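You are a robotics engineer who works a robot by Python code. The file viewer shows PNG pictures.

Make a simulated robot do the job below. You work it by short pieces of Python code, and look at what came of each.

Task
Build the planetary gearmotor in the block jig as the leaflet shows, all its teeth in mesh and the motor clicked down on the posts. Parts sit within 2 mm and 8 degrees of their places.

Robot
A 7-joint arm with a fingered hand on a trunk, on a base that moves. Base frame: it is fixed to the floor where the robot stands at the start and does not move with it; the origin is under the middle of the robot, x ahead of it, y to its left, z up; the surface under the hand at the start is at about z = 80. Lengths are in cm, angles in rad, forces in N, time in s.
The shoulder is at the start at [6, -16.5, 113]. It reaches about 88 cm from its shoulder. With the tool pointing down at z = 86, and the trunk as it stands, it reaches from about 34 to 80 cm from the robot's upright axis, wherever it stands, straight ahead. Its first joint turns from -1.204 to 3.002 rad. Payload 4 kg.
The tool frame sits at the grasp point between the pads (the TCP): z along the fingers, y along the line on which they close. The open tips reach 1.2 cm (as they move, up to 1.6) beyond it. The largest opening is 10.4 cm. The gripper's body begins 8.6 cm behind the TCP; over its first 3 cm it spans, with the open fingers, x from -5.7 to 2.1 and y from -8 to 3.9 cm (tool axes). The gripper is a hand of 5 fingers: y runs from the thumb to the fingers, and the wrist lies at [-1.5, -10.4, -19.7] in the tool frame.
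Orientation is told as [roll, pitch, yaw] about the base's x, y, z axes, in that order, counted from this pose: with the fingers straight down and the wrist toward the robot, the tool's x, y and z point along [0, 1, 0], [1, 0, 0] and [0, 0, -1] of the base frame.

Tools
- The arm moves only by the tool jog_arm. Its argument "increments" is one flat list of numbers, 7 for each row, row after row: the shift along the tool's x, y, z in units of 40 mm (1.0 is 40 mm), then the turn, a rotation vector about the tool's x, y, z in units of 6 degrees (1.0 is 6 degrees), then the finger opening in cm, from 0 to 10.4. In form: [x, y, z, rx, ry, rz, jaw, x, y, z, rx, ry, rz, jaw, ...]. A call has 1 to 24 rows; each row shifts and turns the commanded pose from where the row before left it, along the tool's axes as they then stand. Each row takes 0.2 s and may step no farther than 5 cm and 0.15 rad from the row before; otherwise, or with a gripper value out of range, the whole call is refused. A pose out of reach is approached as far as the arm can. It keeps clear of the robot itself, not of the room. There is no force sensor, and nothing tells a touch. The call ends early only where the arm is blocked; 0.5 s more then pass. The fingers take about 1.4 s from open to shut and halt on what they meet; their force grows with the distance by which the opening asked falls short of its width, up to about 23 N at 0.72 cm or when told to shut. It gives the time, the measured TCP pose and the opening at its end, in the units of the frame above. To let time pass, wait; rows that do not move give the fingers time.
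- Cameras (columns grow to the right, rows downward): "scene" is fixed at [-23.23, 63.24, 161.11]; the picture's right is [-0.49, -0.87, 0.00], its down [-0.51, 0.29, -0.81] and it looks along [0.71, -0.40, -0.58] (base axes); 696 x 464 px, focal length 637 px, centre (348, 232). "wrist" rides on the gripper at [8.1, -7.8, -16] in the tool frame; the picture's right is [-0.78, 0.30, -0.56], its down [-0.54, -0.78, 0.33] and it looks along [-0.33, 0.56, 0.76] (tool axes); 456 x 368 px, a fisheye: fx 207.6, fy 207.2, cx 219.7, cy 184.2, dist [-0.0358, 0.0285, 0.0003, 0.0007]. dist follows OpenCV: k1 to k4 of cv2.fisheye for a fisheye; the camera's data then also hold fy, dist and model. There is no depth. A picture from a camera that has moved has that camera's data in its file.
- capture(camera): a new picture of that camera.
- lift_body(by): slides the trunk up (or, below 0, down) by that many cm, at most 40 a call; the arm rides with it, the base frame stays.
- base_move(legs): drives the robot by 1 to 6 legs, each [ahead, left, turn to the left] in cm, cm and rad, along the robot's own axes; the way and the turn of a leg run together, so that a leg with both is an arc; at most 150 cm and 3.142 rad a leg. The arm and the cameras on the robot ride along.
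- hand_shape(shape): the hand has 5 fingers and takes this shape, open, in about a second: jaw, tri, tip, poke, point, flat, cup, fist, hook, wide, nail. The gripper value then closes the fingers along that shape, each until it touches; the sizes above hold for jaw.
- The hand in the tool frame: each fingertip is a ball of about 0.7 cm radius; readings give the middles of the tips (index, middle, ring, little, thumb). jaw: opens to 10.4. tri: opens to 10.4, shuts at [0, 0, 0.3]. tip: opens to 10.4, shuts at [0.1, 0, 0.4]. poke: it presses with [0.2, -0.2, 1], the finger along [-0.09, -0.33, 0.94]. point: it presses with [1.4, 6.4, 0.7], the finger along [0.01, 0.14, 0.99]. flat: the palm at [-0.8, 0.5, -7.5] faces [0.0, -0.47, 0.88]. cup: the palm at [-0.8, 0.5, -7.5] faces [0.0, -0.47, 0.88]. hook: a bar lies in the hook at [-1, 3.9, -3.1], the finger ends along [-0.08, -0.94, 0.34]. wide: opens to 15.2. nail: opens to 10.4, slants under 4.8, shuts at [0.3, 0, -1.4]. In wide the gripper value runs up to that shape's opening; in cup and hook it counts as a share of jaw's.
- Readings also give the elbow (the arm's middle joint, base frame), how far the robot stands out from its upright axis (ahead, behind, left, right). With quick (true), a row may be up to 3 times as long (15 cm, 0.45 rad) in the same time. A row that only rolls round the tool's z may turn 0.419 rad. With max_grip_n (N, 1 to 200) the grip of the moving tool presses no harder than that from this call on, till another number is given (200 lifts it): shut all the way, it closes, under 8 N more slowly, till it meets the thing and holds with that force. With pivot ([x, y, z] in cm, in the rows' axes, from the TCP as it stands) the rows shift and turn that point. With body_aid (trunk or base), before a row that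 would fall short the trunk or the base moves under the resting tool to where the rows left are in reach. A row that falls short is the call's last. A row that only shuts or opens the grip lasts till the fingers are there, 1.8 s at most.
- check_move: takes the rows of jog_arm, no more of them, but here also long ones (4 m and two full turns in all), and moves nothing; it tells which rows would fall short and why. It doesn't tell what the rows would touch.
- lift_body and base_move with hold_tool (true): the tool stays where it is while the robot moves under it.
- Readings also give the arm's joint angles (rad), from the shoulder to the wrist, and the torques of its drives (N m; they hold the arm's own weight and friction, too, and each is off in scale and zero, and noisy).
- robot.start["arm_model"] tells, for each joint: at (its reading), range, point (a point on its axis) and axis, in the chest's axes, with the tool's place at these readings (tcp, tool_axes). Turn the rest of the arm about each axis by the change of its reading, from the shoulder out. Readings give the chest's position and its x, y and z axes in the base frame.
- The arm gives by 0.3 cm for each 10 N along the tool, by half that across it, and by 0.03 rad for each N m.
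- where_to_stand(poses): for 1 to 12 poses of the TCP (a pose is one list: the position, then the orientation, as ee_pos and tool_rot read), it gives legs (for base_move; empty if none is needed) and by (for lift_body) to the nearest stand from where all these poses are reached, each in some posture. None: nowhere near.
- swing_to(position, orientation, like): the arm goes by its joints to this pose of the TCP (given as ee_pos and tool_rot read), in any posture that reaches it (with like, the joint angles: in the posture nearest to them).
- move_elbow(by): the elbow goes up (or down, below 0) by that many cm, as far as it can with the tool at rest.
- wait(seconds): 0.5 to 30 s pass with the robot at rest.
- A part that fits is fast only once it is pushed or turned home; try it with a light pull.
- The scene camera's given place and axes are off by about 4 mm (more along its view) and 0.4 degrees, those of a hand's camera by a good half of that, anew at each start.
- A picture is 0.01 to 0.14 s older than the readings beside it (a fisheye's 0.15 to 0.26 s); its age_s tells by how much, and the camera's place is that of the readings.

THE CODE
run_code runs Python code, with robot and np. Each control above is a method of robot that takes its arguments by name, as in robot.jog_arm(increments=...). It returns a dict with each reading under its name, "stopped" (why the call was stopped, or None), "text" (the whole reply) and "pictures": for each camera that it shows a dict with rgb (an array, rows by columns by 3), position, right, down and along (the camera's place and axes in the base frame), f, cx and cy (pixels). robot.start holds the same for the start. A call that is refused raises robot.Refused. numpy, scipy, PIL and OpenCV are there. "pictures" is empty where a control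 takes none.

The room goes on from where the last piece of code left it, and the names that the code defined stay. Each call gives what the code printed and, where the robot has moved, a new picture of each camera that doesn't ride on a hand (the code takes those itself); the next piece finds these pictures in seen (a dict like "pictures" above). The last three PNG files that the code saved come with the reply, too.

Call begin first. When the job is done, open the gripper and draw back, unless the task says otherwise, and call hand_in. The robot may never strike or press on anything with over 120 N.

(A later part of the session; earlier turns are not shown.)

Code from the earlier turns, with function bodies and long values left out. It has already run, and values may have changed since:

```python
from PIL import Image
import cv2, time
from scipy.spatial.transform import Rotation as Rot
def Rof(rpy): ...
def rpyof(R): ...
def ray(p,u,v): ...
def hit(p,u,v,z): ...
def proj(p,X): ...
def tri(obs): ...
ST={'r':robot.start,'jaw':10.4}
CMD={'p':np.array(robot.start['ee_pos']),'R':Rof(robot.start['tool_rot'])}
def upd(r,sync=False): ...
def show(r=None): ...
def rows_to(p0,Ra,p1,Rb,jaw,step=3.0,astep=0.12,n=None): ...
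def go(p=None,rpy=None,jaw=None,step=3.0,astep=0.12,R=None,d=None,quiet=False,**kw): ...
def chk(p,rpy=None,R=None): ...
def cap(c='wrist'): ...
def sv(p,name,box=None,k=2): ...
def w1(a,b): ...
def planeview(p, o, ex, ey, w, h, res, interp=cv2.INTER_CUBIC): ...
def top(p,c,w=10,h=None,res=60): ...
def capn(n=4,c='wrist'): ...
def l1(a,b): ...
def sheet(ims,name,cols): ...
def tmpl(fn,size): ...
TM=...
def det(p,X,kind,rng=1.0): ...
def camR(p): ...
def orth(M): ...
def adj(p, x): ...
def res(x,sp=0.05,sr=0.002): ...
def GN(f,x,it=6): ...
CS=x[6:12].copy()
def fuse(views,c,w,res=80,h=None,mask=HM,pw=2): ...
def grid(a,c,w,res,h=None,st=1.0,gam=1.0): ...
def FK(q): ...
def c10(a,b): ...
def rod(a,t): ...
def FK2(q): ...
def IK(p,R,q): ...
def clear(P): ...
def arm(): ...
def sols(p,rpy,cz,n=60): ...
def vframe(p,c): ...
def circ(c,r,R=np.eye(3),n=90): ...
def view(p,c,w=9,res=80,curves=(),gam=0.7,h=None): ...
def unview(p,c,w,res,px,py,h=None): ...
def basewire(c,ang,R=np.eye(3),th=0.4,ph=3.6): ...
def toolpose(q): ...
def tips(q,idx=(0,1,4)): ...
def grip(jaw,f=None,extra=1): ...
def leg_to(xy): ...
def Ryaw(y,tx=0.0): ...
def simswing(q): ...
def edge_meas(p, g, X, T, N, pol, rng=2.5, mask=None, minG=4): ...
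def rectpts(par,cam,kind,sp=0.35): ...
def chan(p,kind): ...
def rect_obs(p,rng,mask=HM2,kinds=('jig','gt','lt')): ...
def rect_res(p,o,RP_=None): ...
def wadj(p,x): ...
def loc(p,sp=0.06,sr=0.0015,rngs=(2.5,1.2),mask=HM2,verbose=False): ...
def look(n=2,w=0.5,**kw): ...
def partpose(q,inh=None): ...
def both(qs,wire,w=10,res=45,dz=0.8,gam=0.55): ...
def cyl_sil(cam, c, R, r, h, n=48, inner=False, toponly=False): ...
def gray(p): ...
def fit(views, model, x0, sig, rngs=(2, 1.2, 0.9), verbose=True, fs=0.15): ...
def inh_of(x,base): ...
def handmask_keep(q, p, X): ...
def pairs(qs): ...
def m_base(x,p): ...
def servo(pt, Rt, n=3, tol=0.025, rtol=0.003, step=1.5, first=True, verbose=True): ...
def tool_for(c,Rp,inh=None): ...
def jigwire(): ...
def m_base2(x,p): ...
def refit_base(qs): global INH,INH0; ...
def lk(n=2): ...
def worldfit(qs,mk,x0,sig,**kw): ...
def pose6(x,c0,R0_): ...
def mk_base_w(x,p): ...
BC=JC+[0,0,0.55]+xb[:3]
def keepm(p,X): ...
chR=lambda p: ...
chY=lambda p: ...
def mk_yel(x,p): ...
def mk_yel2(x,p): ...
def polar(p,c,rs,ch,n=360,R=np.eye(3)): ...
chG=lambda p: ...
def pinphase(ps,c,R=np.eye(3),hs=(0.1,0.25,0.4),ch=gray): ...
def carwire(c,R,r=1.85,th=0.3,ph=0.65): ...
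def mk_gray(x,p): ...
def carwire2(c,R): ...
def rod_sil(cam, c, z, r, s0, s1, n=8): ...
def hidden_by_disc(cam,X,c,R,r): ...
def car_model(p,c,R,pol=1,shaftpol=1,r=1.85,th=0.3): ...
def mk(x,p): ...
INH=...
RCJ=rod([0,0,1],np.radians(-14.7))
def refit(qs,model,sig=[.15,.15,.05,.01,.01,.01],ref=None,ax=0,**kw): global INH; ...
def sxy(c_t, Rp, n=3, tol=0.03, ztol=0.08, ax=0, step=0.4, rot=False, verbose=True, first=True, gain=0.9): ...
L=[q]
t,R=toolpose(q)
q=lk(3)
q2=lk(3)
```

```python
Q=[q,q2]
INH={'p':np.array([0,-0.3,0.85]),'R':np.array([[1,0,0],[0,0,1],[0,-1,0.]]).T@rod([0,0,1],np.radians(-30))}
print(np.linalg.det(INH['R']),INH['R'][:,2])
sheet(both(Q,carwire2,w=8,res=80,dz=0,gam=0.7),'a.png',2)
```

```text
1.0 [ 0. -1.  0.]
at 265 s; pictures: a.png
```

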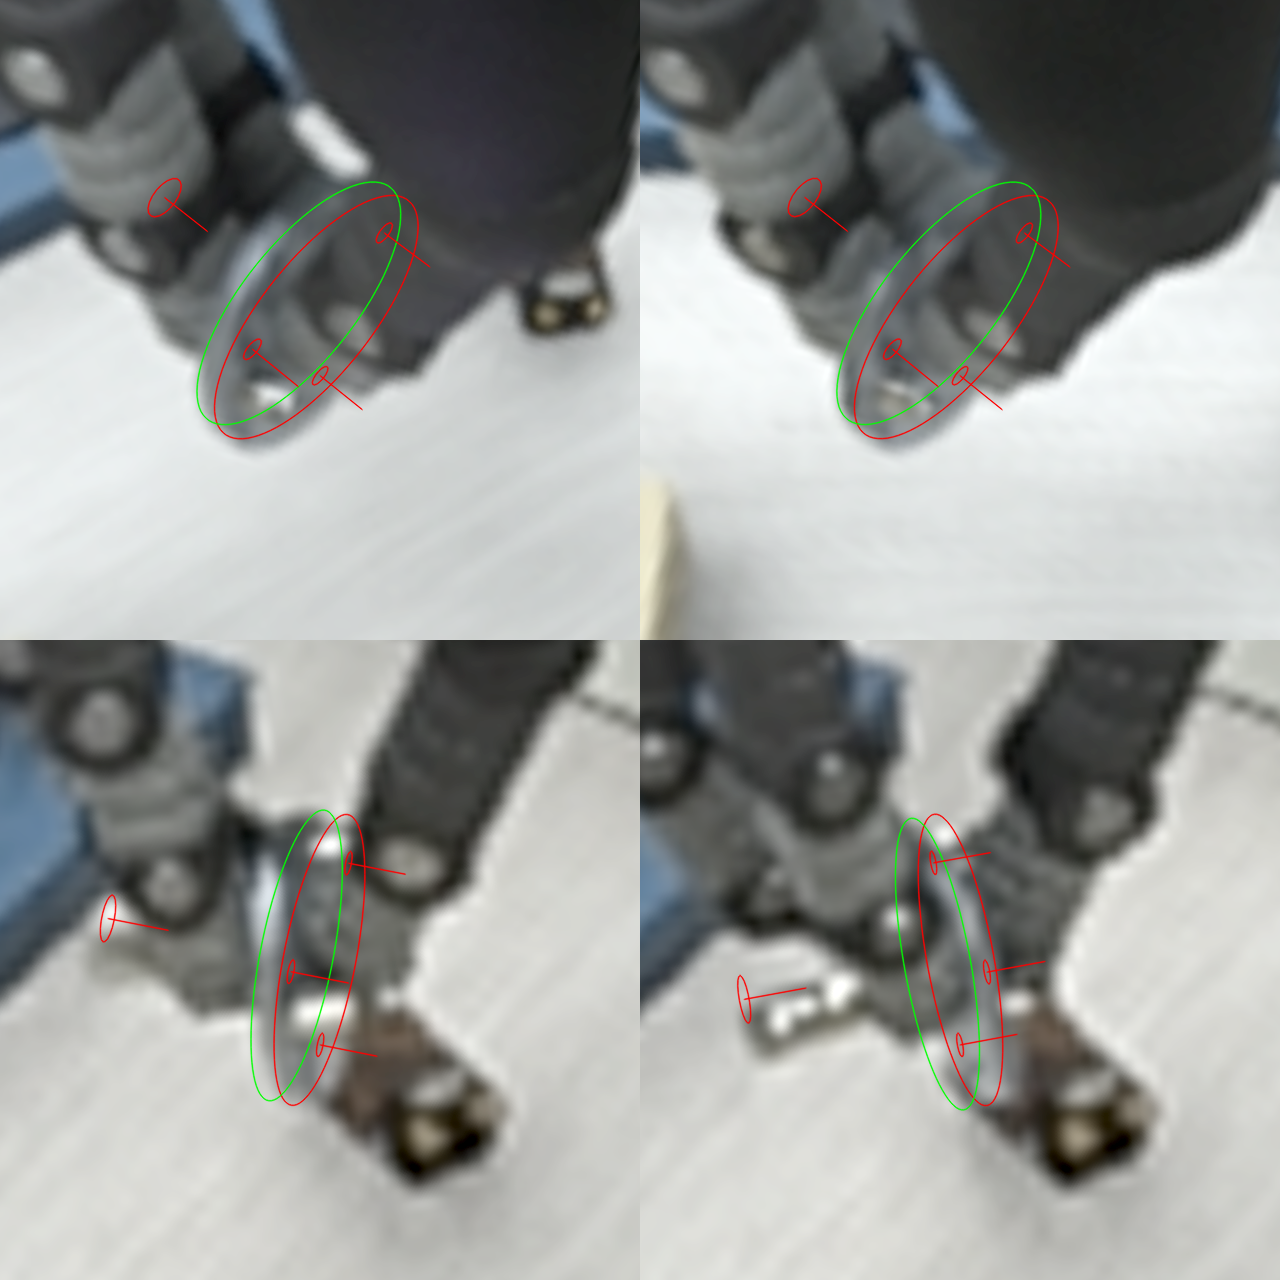

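```python
Rl=Ryaw(1.3,0.17)
go([41.3,-5,88],R=Rl,step=1.5);arm()
go([41.3,-5,83.6],step=0.8);q=lk();print(toolpose(q)[0],ST['r']['joint torques'])
L=[q]
for i in range(3):
    go(d=[0,0,-0.2],quiet=True);q=lk();print(toolpose(q)[0].round(2),CMD['p'].round(2),ST['r']['joint torques'],ST['r']['width'])
L.append(q)
sheet([view(p,toolpose(w_)[0]+[0,0,-1],9,70,gam=0.7) for w_ in L for p in (w_,w_['S'])],'a.png',2)
```

```text
t 265.9 pos [41.22, -5.33, 88.01] rot [0.002, 0.167, 1.302] w 0.0 stop None | cmd [41.3 -5.  88. ] [0.   0.17 1.3 ]
q [1.58, 1.145, -2.091, 2.128, 1.323, -0.665, -0.077] elbow [29.66, -38.91, 122.99] wrist [ 40.5 -12.3 109.3] clear leaflet/wall [19.7 47.4]
t 267.4 pos [41.34, -5.28, 83.66] rot [0.004, 0.167, 1.3] w 0.0 stop None | cmd [41.3 -5.  83.6] [0.   0.17 1.3 ]
[41.48980791 -5.14933821 83.70486659] [9.34, 2.3, 5.26, 1.84, 0.0, 0.53, 0.15]
[41.57 -5.08 83.4 ] [41.3 -5.  83.4] [9.78, 2.41, 5.32, 2.19, 0.02, 0.57, 0.08] 0.0
[41.55 -5.11 83.19] [41.3 -5.  83.2] [10.01, 2.25, 5.02, 2.28, 0.0, 0.52, 0.13] 0.0
[41.57 -5.12 82.93] [41.3 -5.  83. ] [9.5, 1.77, 5.13, 2.05, -0.01, 0.55, 0.12] 0.0
at 271 s; pictures: scene, a.png
```

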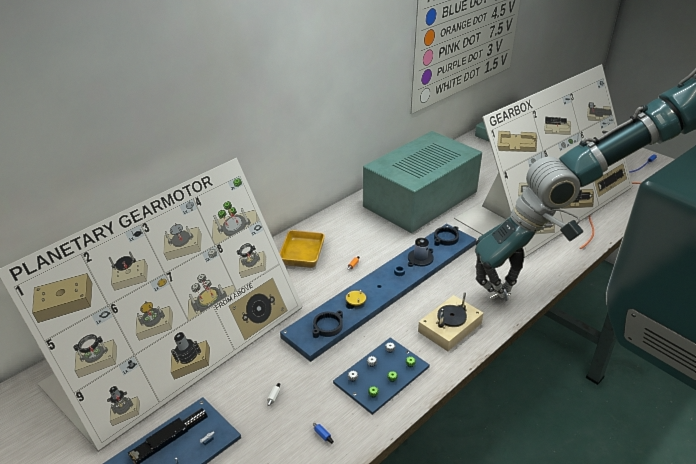

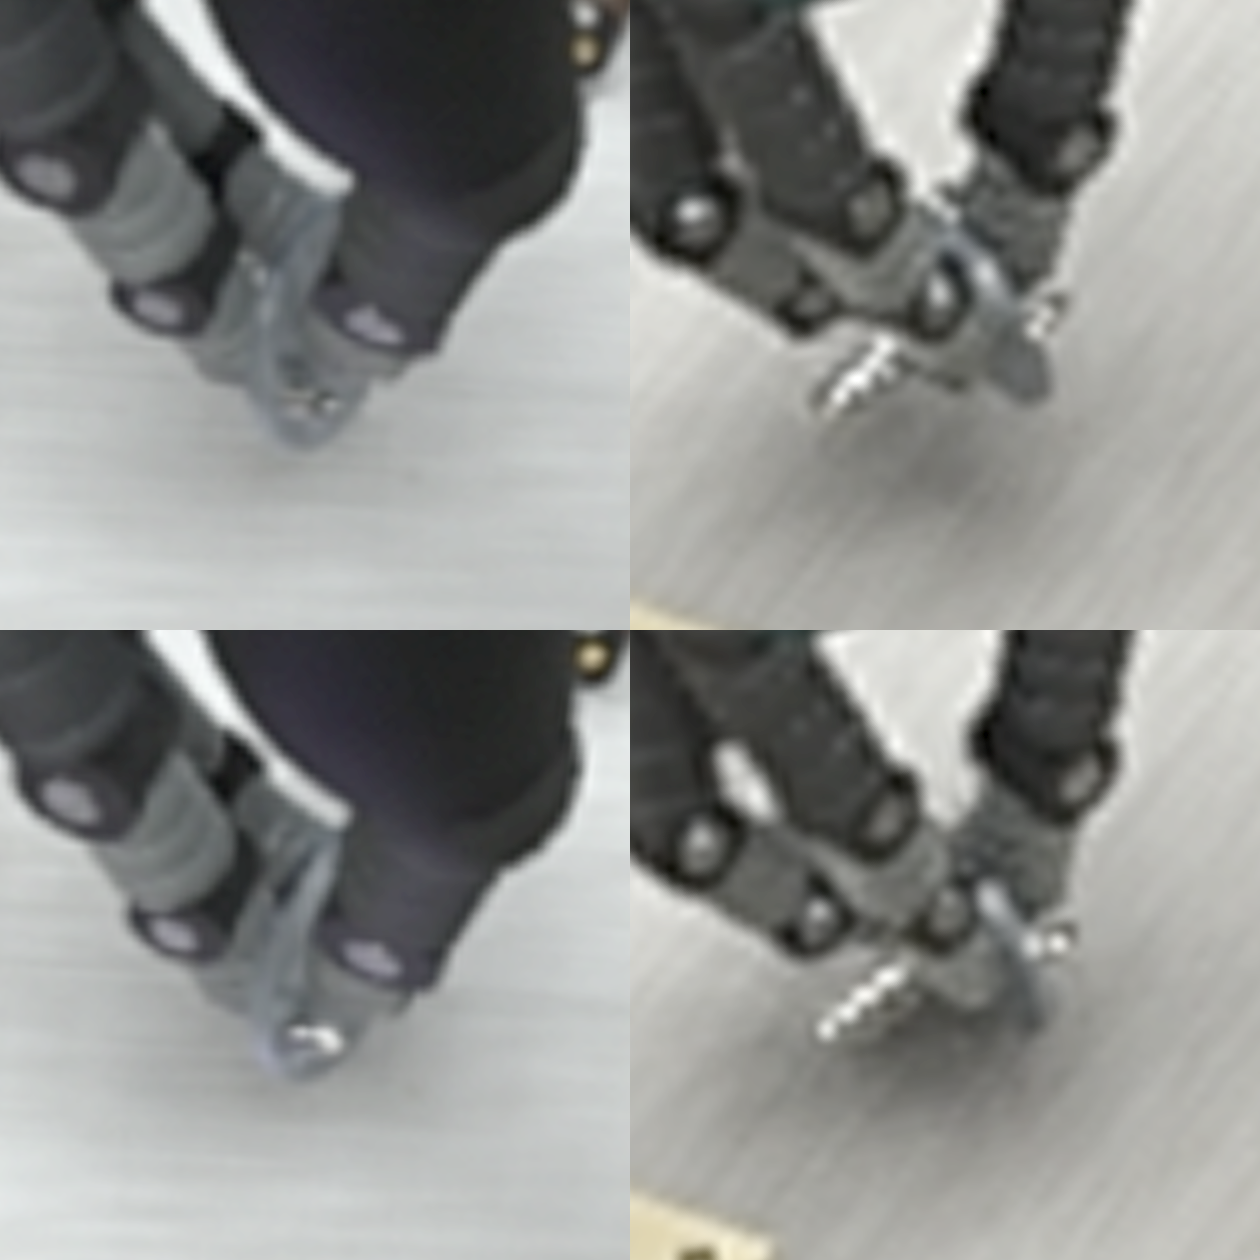

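```python
grip(1.2);grip(2.4);grip(3.8)
go(d=[0,0,1.5],step=0.5,quiet=True);go(d=[0,0,5],step=1.5)
upd(robot.wait(seconds=2))
go([44,-7,90],R=Ryaw(0.3));q=lk(3)
go([44,-3,90],R=Ryaw(1.0));q2=lk(3)
sheet([view(p,[41.5,-5,81.5],12,60,gam=0.8) for w_ in (q,q2) for p in (w_,w_['S'])],'a.png',2)
```

```text
w 0.93 [[0.77, 1.34, 0.55], [-0.79, 1.28, 0.37], [-2.46, -0.66, -5.55], [-3.58, -0.81, -6.19], [0.01, -1.46, 0.31]] None
w 2.03 [[0.77, 1.92, 0.47], [-0.92, 1.88, 0.33], [-2.46, -0.66, -5.55], [-3.72, -0.79, -6.13], [-0.03, -2.0, 0.31]] None
w 3.38 [[0.82, 2.6, 0.53], [-0.93, 2.61, 0.42], [-2.46, -0.66, -5.55], [-3.72, -0.79, -6.13], [0.08, -2.64, 0.34]] None
t 281.8 pos [41.12, -5.12, 89.48] rot [0.002, 0.167, 1.3] w 3.38 stop None | cmd [41.3 -5.  89.5] [0.   0.17 1.3 ]
t 286.0 pos [44.04, -7.08, 90.15] rot [0.002, -0.005, 0.295] w 3.38 stop None | cmd [44. -7. 90.] [0.  0.  0.3]
t 288.2 pos [44.06, -3.13, 89.95] rot [0.0, -0.002, 0.998] w 3.38 stop None | cmd [44. -3. 90.] [0. 0. 1.]
at 289 s; pictures: scene, a.png
```

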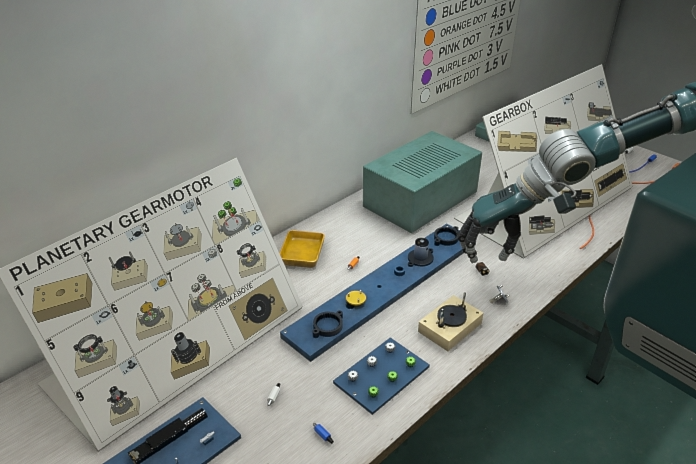

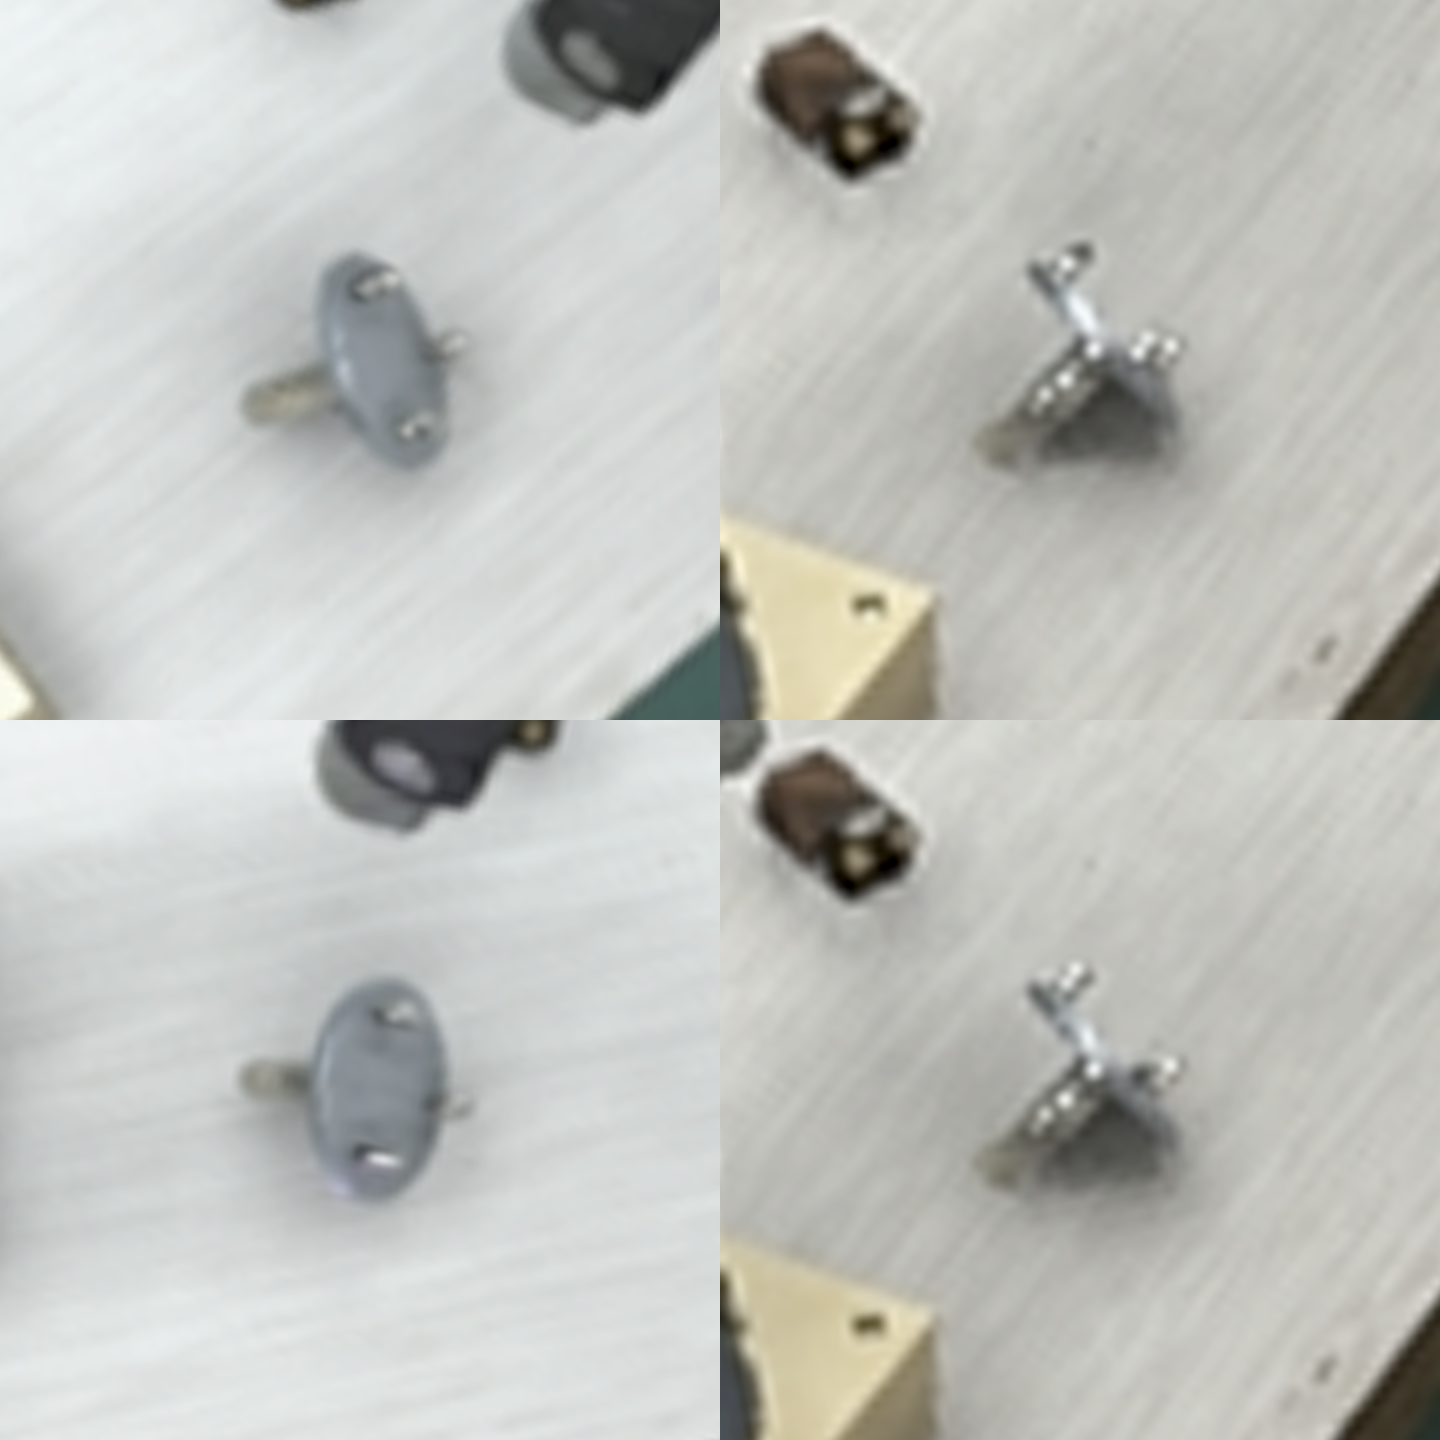

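```python
Q=[q,q2]
for pp,yw in (([41,-9,89.5],-0.3),([45,-7,89],1.5)):
    go(pp,R=Ryaw(yw),quiet=True);Q.append(lk(3))
def lying(x):
    az,el=x[3],x[4];n=np.array([-np.cos(az)*np.cos(el),-np.sin(az)*np.cos(el),np.sin(el)]);ex=np.array([np.sin(az),-np.cos(az),0])
    return x[:3],np.array([ex,np.cross(n,ex),n]).T
def mk(x,p):
    c,R=lying(x);o=[];kp=lambda X:handmask_keep(p['W'],p,X)
    X,T,N=cyl_sil(p['position'],c,R,x[5],x[6],48)
    v=(p['position']-c)@R[:,2]
    if v>0 and p.get('model')=='fisheye':
        o.append((X,T,N,1,gray,5,kp(X)))
        X,T,N=rod_sil(p['position'],c,R[:,2],x[7],1.0,2.5,10);o.append((X,T,N,1,lambda p:p['rgb'][...,2].astype(float),5,kp(X)&~hidden_by_disc(p['position'],X,c-0.3*R[:,2],R,2.1)))
        X,T,N=cyl_sil(p['position'],c-x[8]*R[:,2],R,x[7],0,12,toponly=True);v=p['position']-c;v/=np.linalg.norm(v)
        o.append((X,T,N,1,lambda p:p['rgb'][...,2].astype(float),5,kp(X)&(N@v>0.3)))
    return o
x=fit(Q,mk,[41.4,-5.5,81.95,1.33,0.56,1.85,0.3,0.3,2.8],[.5,.5,.2,.2,.05,.05,.1,.1,.3],rngs=(3,2,1.2,1)) if pairs(Q) else 0
XL=x.copy();c,R=lying(x)
sheet([view(p,c-R[:,2],7,68,carwire2(c,R),gam=0.9) for p in Q+[q_['S'] for q_ in Q]],'a.png',4)
go([41,6,93],R=Ryaw(0.3),quiet=True)
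t0=toolpose(look())[0];print('trunk steps')
for by in (-0.1,-0.1,-0.05,-0.05,-0.2,-0.3,0.3,0.1):
    r=robot.lift_body(by=by);ST['r']=r;t=toolpose(look())[0];print(by,(t-t0).round(3),r['stopped']);t0=t
upd(ST['r'],True)
```

```text
fit n 214 med 0.122 x [41.198, -5.447, 81.833, 1.305, 0.56, 1.823, 0.238, 0.349, 2.845] sd [0.007, 0.015, 0.018, 0.005, 0.01, 0.007, 0.034, 0.01, 0.018]
trunk steps
-0.1 [-0.003  0.024 -0.062] None
-0.1 [ 0.034 -0.031 -0.043] None
-0.05 [-0.06   0.016 -0.141] None
-0.05 [-0.002  0.004  0.002] None
-0.2 [ 0.042 -0.023 -0.205] None
-0.3 [-0.025  0.024 -0.317] None
0.3 [ 0.031 -0.033  0.264] None
0.1 [0.006 0.068 0.167] None
at 308 s; pictures: scene, a.png
```

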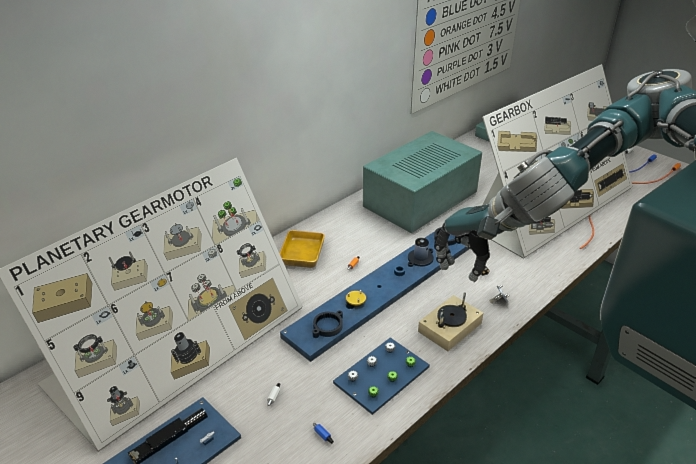

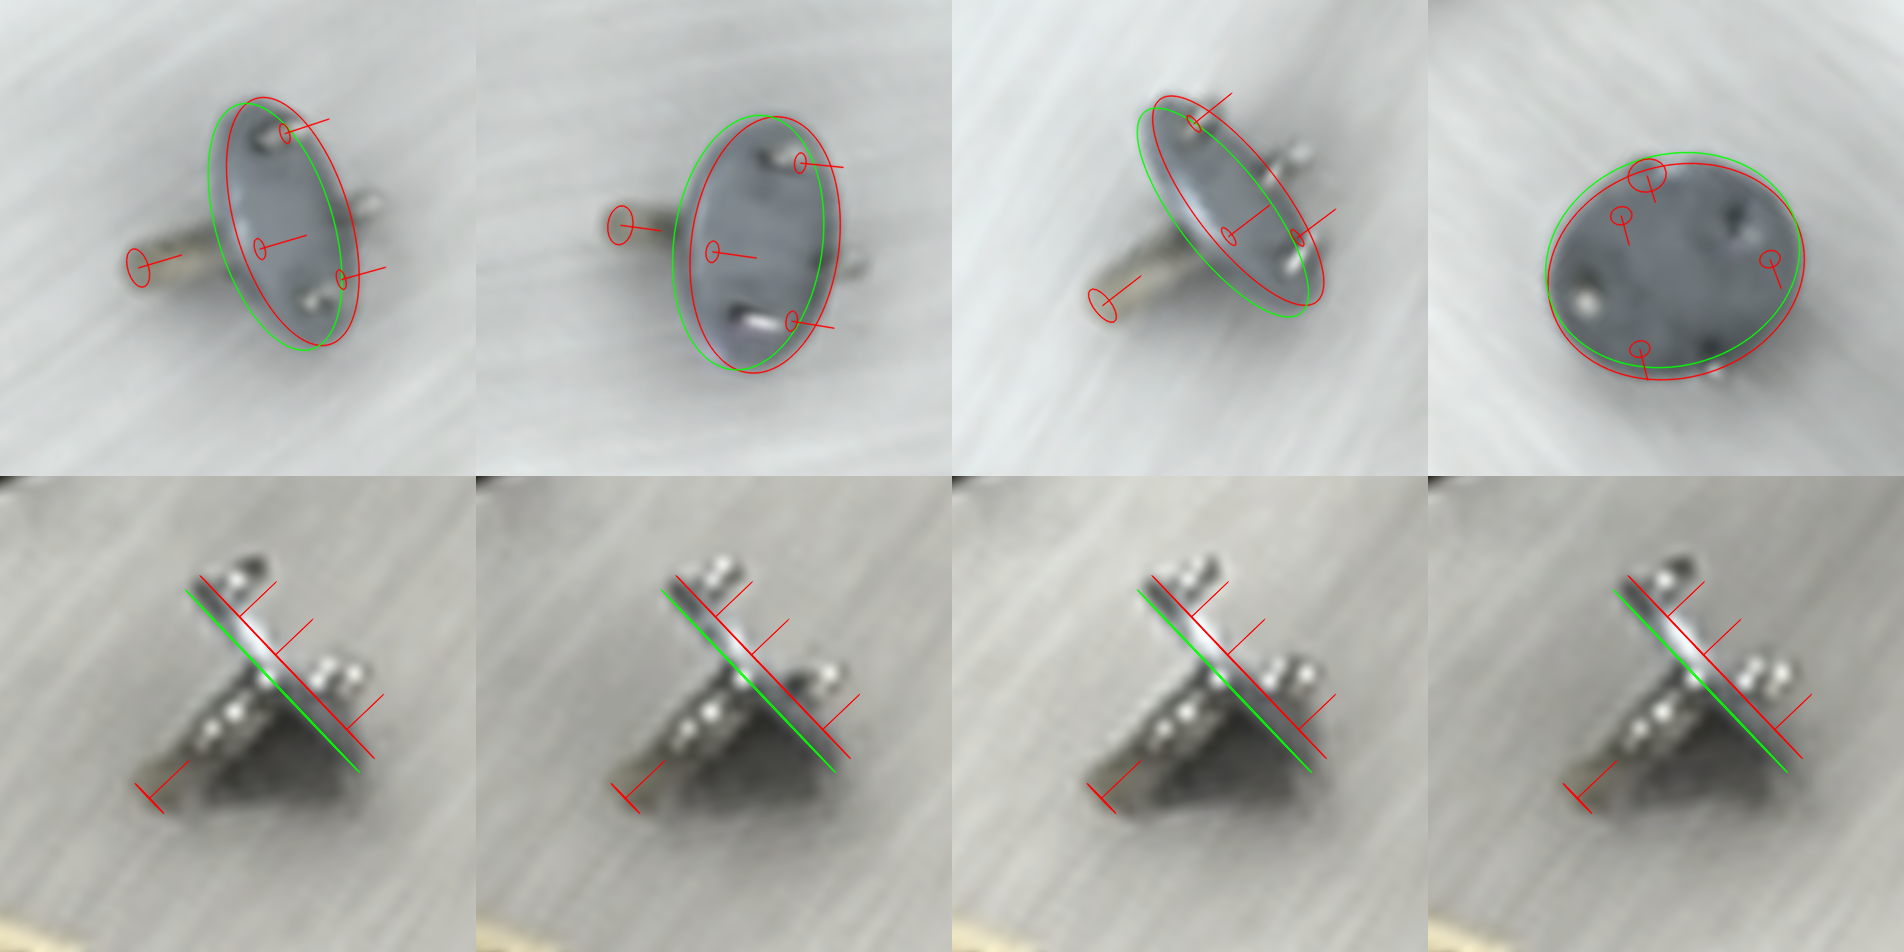

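```python
t00=time.time()
go([41,6,92],R=Ryaw(0.3),quiet=True)
t0=toolpose(look())[0];c0=CMD['p'].copy()
for d in [[0,0.03,0]]*8+[[0,-0.03,0]]*8+[[0,0,-0.05]]*8+[[0,0,0]]*2:
    go(d=d,quiet=True);t,R=toolpose(look(1));print((CMD['p']-c0).round(2),(t-t0).round(3),'err',(t-t0-CMD['p']+c0).round(3),ST['r']['joint angles'],ST['r']['chest position'][2])
print(time.time()-t00)
```

```text
[0.   0.03 0.  ] [-0.01   0.102 -0.043] err [-0.01   0.072 -0.043] [1.356, 0.785, -1.737, 2.361, 0.588, -1.454, 1.595] 121.63
[0.   0.06 0.  ] [-0.007  0.1   -0.035] err [-0.007  0.04  -0.035] [1.356, 0.785, -1.737, 2.361, 0.588, -1.454, 1.595] 121.63
[0.   0.09 0.  ] [-0.059  0.116 -0.086] err [-0.059  0.026 -0.086] [1.356, 0.784, -1.738, 2.363, 0.586, -1.456, 1.597] 121.63
[0.   0.12 0.  ] [-0.053  0.209 -0.04 ] err [-0.053  0.089 -0.04 ] [1.356, 0.782, -1.737, 2.361, 0.586, -1.457, 1.597] 121.63
[0.   0.15 0.  ] [-0.046  0.209 -0.045] err [-0.046  0.059 -0.045] [1.356, 0.782, -1.737, 2.361, 0.586, -1.457, 1.597] 121.63
[0.   0.18 0.  ] [-0.051  0.207 -0.048] err [-0.051  0.027 -0.048] [1.356, 0.782, -1.737, 2.361, 0.586, -1.457, 1.597] 121.63
[0.   0.21 0.  ] [ 0.014  0.381 -0.033] err [ 0.014  0.171 -0.033] [1.356, 0.775, -1.735, 2.356, 0.59, -1.457, 1.597] 121.63
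[0.   0.24 0.  ] [ 0.015  0.374 -0.038] err [ 0.015  0.134 -0.038] [1.356, 0.775, -1.735, 2.356, 0.59, -1.457, 1.597] 121.63
[0.   0.21 0.  ] [-0.005  0.254 -0.064] err [-0.005  0.044 -0.064] [1.354, 0.78, -1.735, 2.358, 0.588, -1.456, 1.595] 121.63
[0.   0.18 0.  ] [-0.007  0.265 -0.061] err [-0.007  0.085 -0.061] [1.354, 0.78, -1.735, 2.358, 0.588, -1.456, 1.595] 121.63
[0.   0.15 0.  ] [-0.1    0.19  -0.011] err [-0.1    0.04  -0.011] [1.354, 0.782, -1.735, 2.363, 0.588, -1.459, 1.597] 121.63
[0.   0.12 0.  ] [-0.108  0.192 -0.01 ] err [-0.108  0.072 -0.01 ] [1.354, 0.782, -1.735, 2.363, 0.588, -1.459, 1.597] 121.63
[0.   0.09 0.  ] [-0.107  0.194 -0.007] err [-0.107  0.104 -0.007] [1.354, 0.782, -1.735, 2.363, 0.588, -1.459, 1.597] 121.63
[0.   0.06 0.  ] [-0.057  0.157 -0.044] err [-0.057  0.097 -0.044] [1.354, 0.784, -1.735, 2.361, 0.586, -1.456, 1.595] 121.63
[0.   0.03 0.  ] [-0.035  0.133 -0.07 ] err [-0.035  0.103 -0.07 ] [1.354, 0.784, -1.735, 2.361, 0.586, -1.456, 1.595] 121.63
[0. 0. 0.] [-0.001  0.096 -0.007] err [-0.001  0.096 -0.007] [1.354, 0.785, -1.735, 2.361, 0.588, -1.456, 1.593] 121.63
[ 0.    0.   -0.05] [-0.     0.09  -0.011] err [-0.     0.09   0.039] [1.354, 0.785, -1.735, 2.361, 0.588, -1.456, 1.593] 121.63
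[ 0.   0.  -0.1] [-0.064  0.116 -0.154] err [-0.064  0.116 -0.054] [1.351, 0.784, -1.737, 2.361, 0.583, -1.456, 1.595] 121.63
[ 0.    0.   -0.15] [-0.03   0.085 -0.203] err [-0.03   0.085 -0.053] [1.351, 0.785, -1.737, 2.36, 0.583, -1.454, 1.593] 121.63
[ 0.   0.  -0.2] [-0.019  0.128 -0.293] err [-0.019  0.128 -0.093] [1.349, 0.784, -1.737, 2.358, 0.579, -1.454, 1.595] 121.63
[ 0.    0.   -0.25] [-0.024  0.038 -0.301] err [-0.024  0.038 -0.051] [1.347, 0.787, -1.738, 2.36, 0.578, -1.452, 1.593] 121.63
[ 0.   0.  -0.3] [-0.075  0.045 -0.263] err [-0.075  0.045  0.037] [1.347, 0.787, -1.737, 2.361, 0.579, -1.454, 1.595] 121.63
[ 0.    0.   -0.35] [-0.074  0.044 -0.272] err [-0.074  0.044  0.078] [1.347, 0.787, -1.737, 2.361, 0.579, -1.454, 1.595] 121.63
[ 0.   0.  -0.4] [-0.05   0.126 -0.324] err [-0.05   0.126  0.076] [1.346, 0.784, -1.737, 2.36, 0.578, -1.454, 1.595] 121.63
[ 0.   0.  -0.4] [-0.049  0.125 -0.325] err [-0.049  0.125  0.075] [1.346, 0.784, -1.737, 2.36, 0.578, -1.454, 1.595] 121.63
[ 0.   0.  -0.4] [-0.05   0.123 -0.33 ] err [-0.05   0.123  0.07 ] [1.346, 0.784, -1.737, 2.36, 0.578, -1.454, 1.595] 121.63
45.27208065986633
at 333 s; pictures: scene
```

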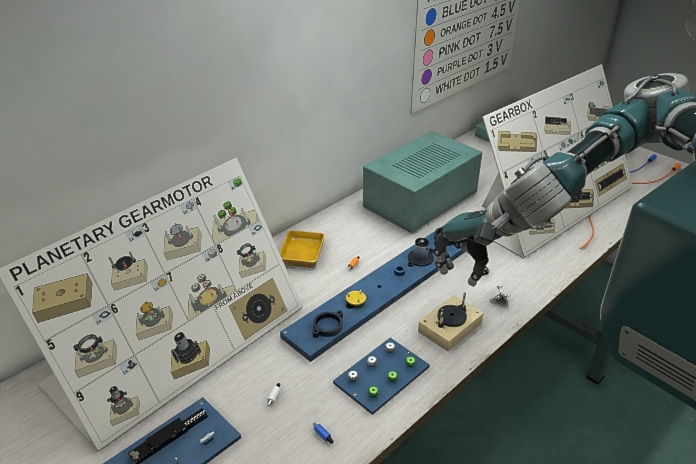

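```python
go([50,8,91],R=Ryaw(0.3),quiet=True);q=lk()
TM['th']=(tmpl(lambda r:r>0.43,1.6),lambda a:a[...,2])
d=det(q,[54.5,13.6,81.716],'th');TH_G=d[2];print(d,det(q['S'],TH_G,'th'))
Image.fromarray(grid(top(q,TH_G,4,res=150),TH_G,4,150,st=0.5)).save('b.png')
r=upd(robot.hand_shape(shape='tip'));ST['jaw']=5.4
c,R=lying(XL);cm=c-0.13*R[:,2]
Rp=Rof([0,0,XL[3]-np.pi/2])@rod([0,1,0],np.radians(35))
go([42,-5,91],R=Ryaw(-0.2),quiet=True);print(ST['r']['fingertips'])
pp=cm-Rp@[0.1,-0.1,0.2]
chk(pp-5*Rp[:,2],R=Rp)
go(pp-6*Rp[:,2],R=Rp);arm()
BIAS={'p':np.zeros(3),'R':np.eye(3)}
q=servo(pp-2.5*Rp[:,2],Rp,n=1,tol=0.06,rtol=0.01,step=1);q['S']=adj(capn(3,'scene'),CS)
sheet([view(p,c,10,70,carwire2(c,R)[:2]+(tips(q,(0,4)) if p is q else []),gam=0.8) for p in (q,q['S'])],'a.png',2);print(ST['r']['fingertips'])
```

```text
(array([169.06720035, 183.0576323 ]), np.float32(0.9859949), array([54.57425863, 13.67205892, 81.716     ])) (array([378.84577918, 285.97932866]), np.float32(0.98355603), array([54.57767292, 13.6589295 , 81.716     ]))
[[0.08, 3.37, 0.39], [-0.97, -0.47, -4.7], [-2.46, -0.66, -5.55], [-3.57, -0.83, -6.15], [0.0, -3.5, 0.34]]
every row is in reach
fingertips at the last pose, as now bent (base frame): [[43.8, -9.1, 85.7], [39.2, -11.6, 89.3], [38.4, -13.3, 89.1], [38.0, -14.5, 89.0], [37.2, -7.4, 85.7]]
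t 339.0 pos [40.3, -8.93, 86.84] rot [0.609, -0.004, -0.27] w 5.4 stop None | cmd [40.37 -8.88 86.79] [ 0.611  0.    -0.266]
q [0.969, 1.482, -1.817, 2.419, -0.178, -0.815, 2.44] elbow [18.91, -44.7, 117.61] wrist [ 26.7 -18.1 102.2] clear leaflet/wall [25.7 59.4]
  err [ 0.048 -0.014  0.109] [0.0006 0.0012 0.0043]
  err [-0.111 -0.012  0.026] [ 0.0006 -0.001  -0.0047]
[[0.08, 3.37, 0.39], [-0.97, -0.47, -4.7], [-2.46, -0.66, -5.55], [-3.57, -0.83, -6.15], [0.0, -3.5, 0.34]]
at 342 s; pictures: scene, b.png, a.png
```

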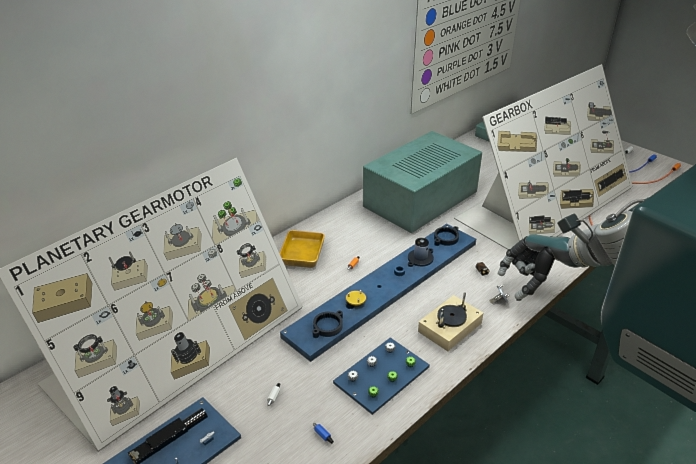

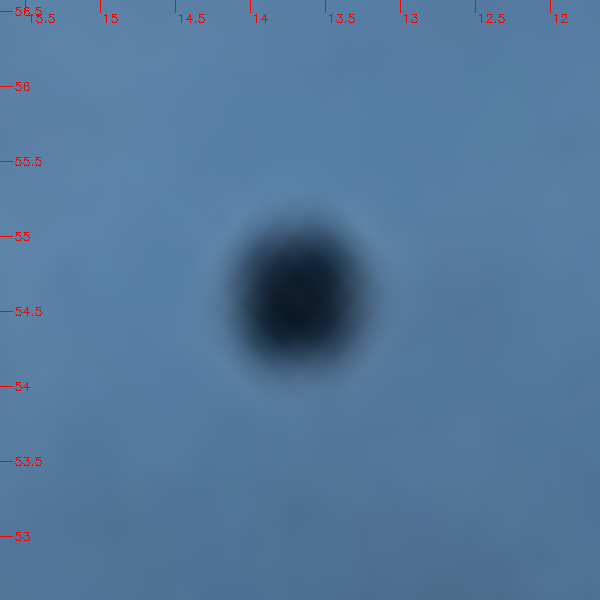

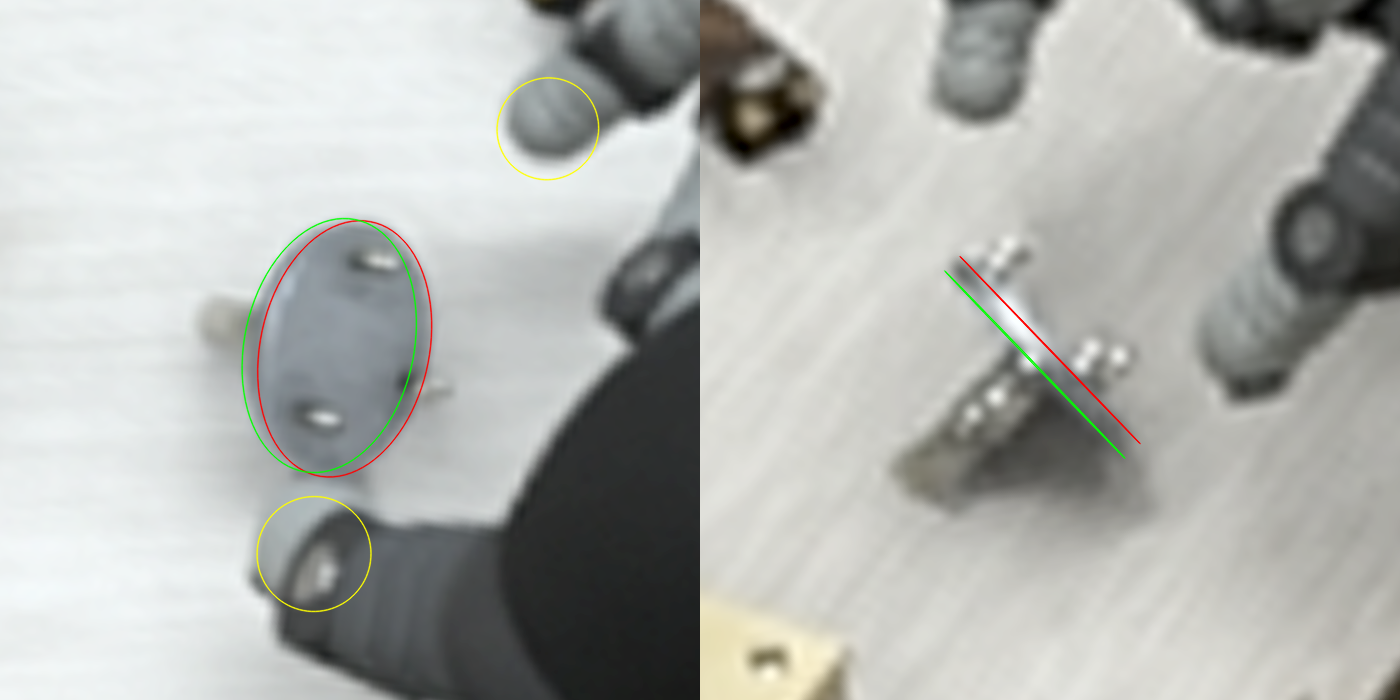

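```python
pp=cm-Rp@[0.05,-0.06,0.26]
q=servo(pp,Rp,n=3,tol=0.05,rtol=0.01,step=0.7)
grip(4.3);grip(0,4,3)
q0=lk();t,Rt=toolpose(q0);INH={'p':Rt.T@(c-t),'R':Rt.T@R};print(INH['p'])
go(d=[0,0,1.5],step=0.5);q1=lk();print(ST['r']['fingertips'])
sheet(both([q0,q1],carwire2,w=8,res=80,dz=0,gam=0.8),'a.png',2)
```

```text
err [ 0.047 -0.03  -0.067] [-0.0011 -0.0003  0.0023]
  err [ 0.019  0.011 -0.039] [-0.001  -0.0012  0.0022]
w 4.35 [[-0.02, 2.97, 0.4], [-0.84, -0.21, -4.68], [-2.46, -0.66, -5.55], [-3.57, -0.83, -6.15], [0.01, -2.97, 0.33]] None
w 3.2 [[0.06, 2.23, 0.41], [-0.93, -0.33, -5.42], [-2.45, -0.68, -6.24], [-3.57, -0.73, -6.7], [-0.01, -2.53, 0.24]] None
[ 0.03532892 -0.0617693   0.13550034]
t 348.3 pos [41.26, -5.71, 83.6] rot [0.608, -0.002, -0.269] w 3.15 stop None | cmd [41.22 -5.6  83.52] [ 0.611 -0.    -0.264]
[[-0.03, 2.36, 0.37], [-0.84, -0.31, -5.41], [-2.44, -0.54, -6.14], [-3.74, -0.82, -6.84], [-0.19, -2.59, 0.29]]
at 349 s; pictures: scene, a.png
```

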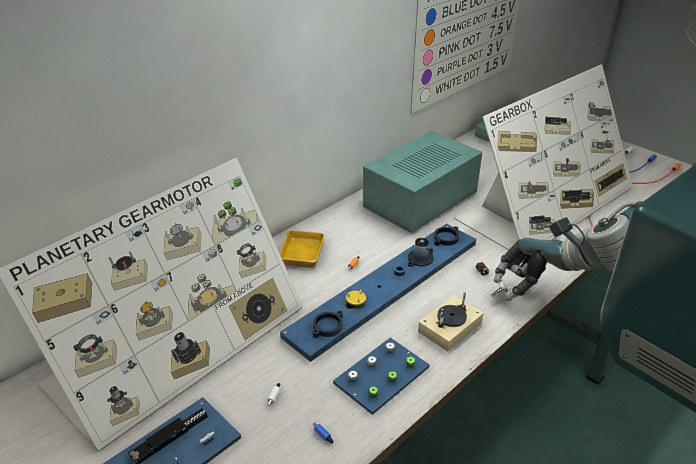

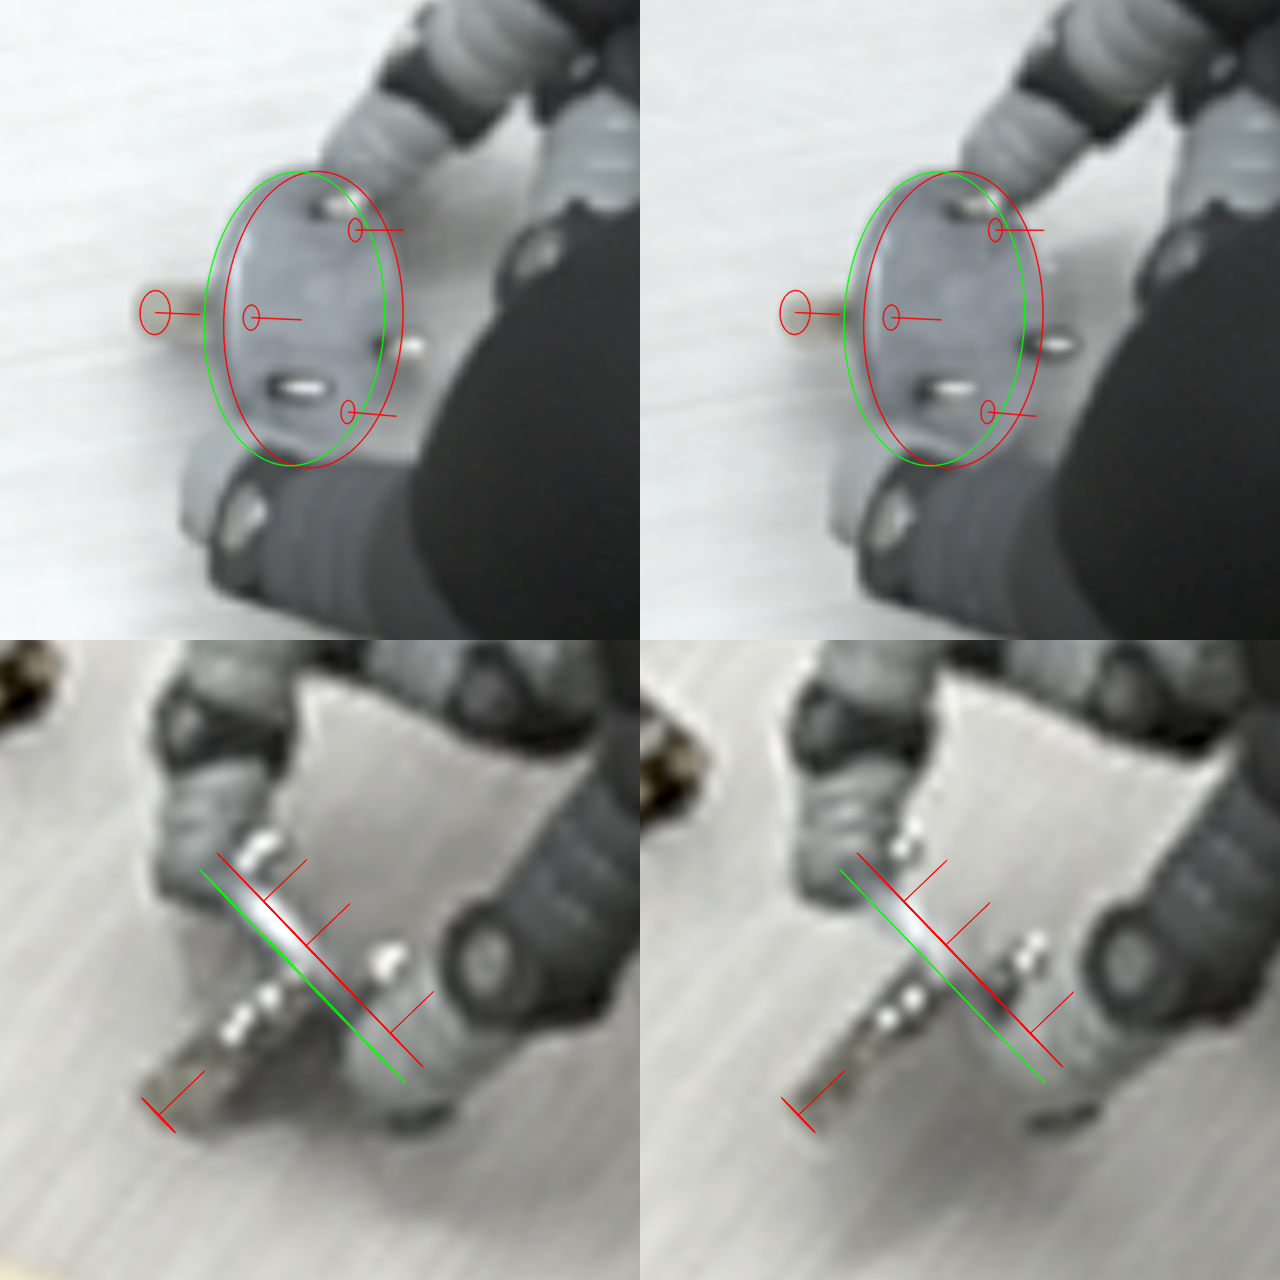

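```python
go(d=[0,0,7],step=1.5,quiet=True)
def upright(yaw,c):
    # tool pose that holds the part upright at c, with the tool's y axis at this yaw
    Rp=np.eye(3);R=Rp@INH['R'].T;y=R[:,1];Rp=rod([0,0,1],yaw-np.arctan2(y[1],y[0]));return tool_for(c,Rp)+(Rp,)
pt,Rt,Rp=upright(0.2,[46,3,92]);print(rpyof(Rt));chk(pt,R=Rt)
go(pt,R=Rt,step=1.5,astep=0.07);arm()
Q=[]
for yw in (0.2,0.7,1.3):
    pt,Rt,Rp=upright(yw,[45,15,90]);go(pt,R=Rt,step=2,astep=0.08,quiet=True);Q.append(lk(3));Q[-1]['fi']=(0,);print(ST['r']['width'])
sheet(both(Q,carwire2,w=7,res=85,dz=-0.8,gam=0.8),'a.png',3);arm()
```

```text
[-0.39948175 -0.00128349  0.2       ]
every row is in reach
fingertips at the last pose, as now bent (base frame): [[48.3, 3.2, 91.7], [45.5, 4.2, 97.5], [45.5, 3.0, 98.8], [45.5, 2.1, 99.8], [43.6, 2.3, 91.8]]
t 353.9 pos [45.92, 2.82, 92.13] rot [-0.404, 0.001, 0.195] w 3.15 stop None | cmd [46.06  3.03 92.14] [-0.399 -0.001  0.2  ]
q [1.473, 0.595, -1.817, 2.178, 0.689, -1.772, 1.489] elbow [40.0, -23.29, 117.59] wrist [ 34.2   7.1 110.9] clear leaflet/wall [26.3 46.5]
3.15
3.13
3.12
q [1.55, 0.567, -1.988, 2.108, 0.532, -0.916, 0.77] elbow [40.43, -22.77, 120.15] wrist [ 35.9   6.7 108.8] clear leaflet/wall [26.3 44.9]
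at 361 s; pictures: scene, a.png
```

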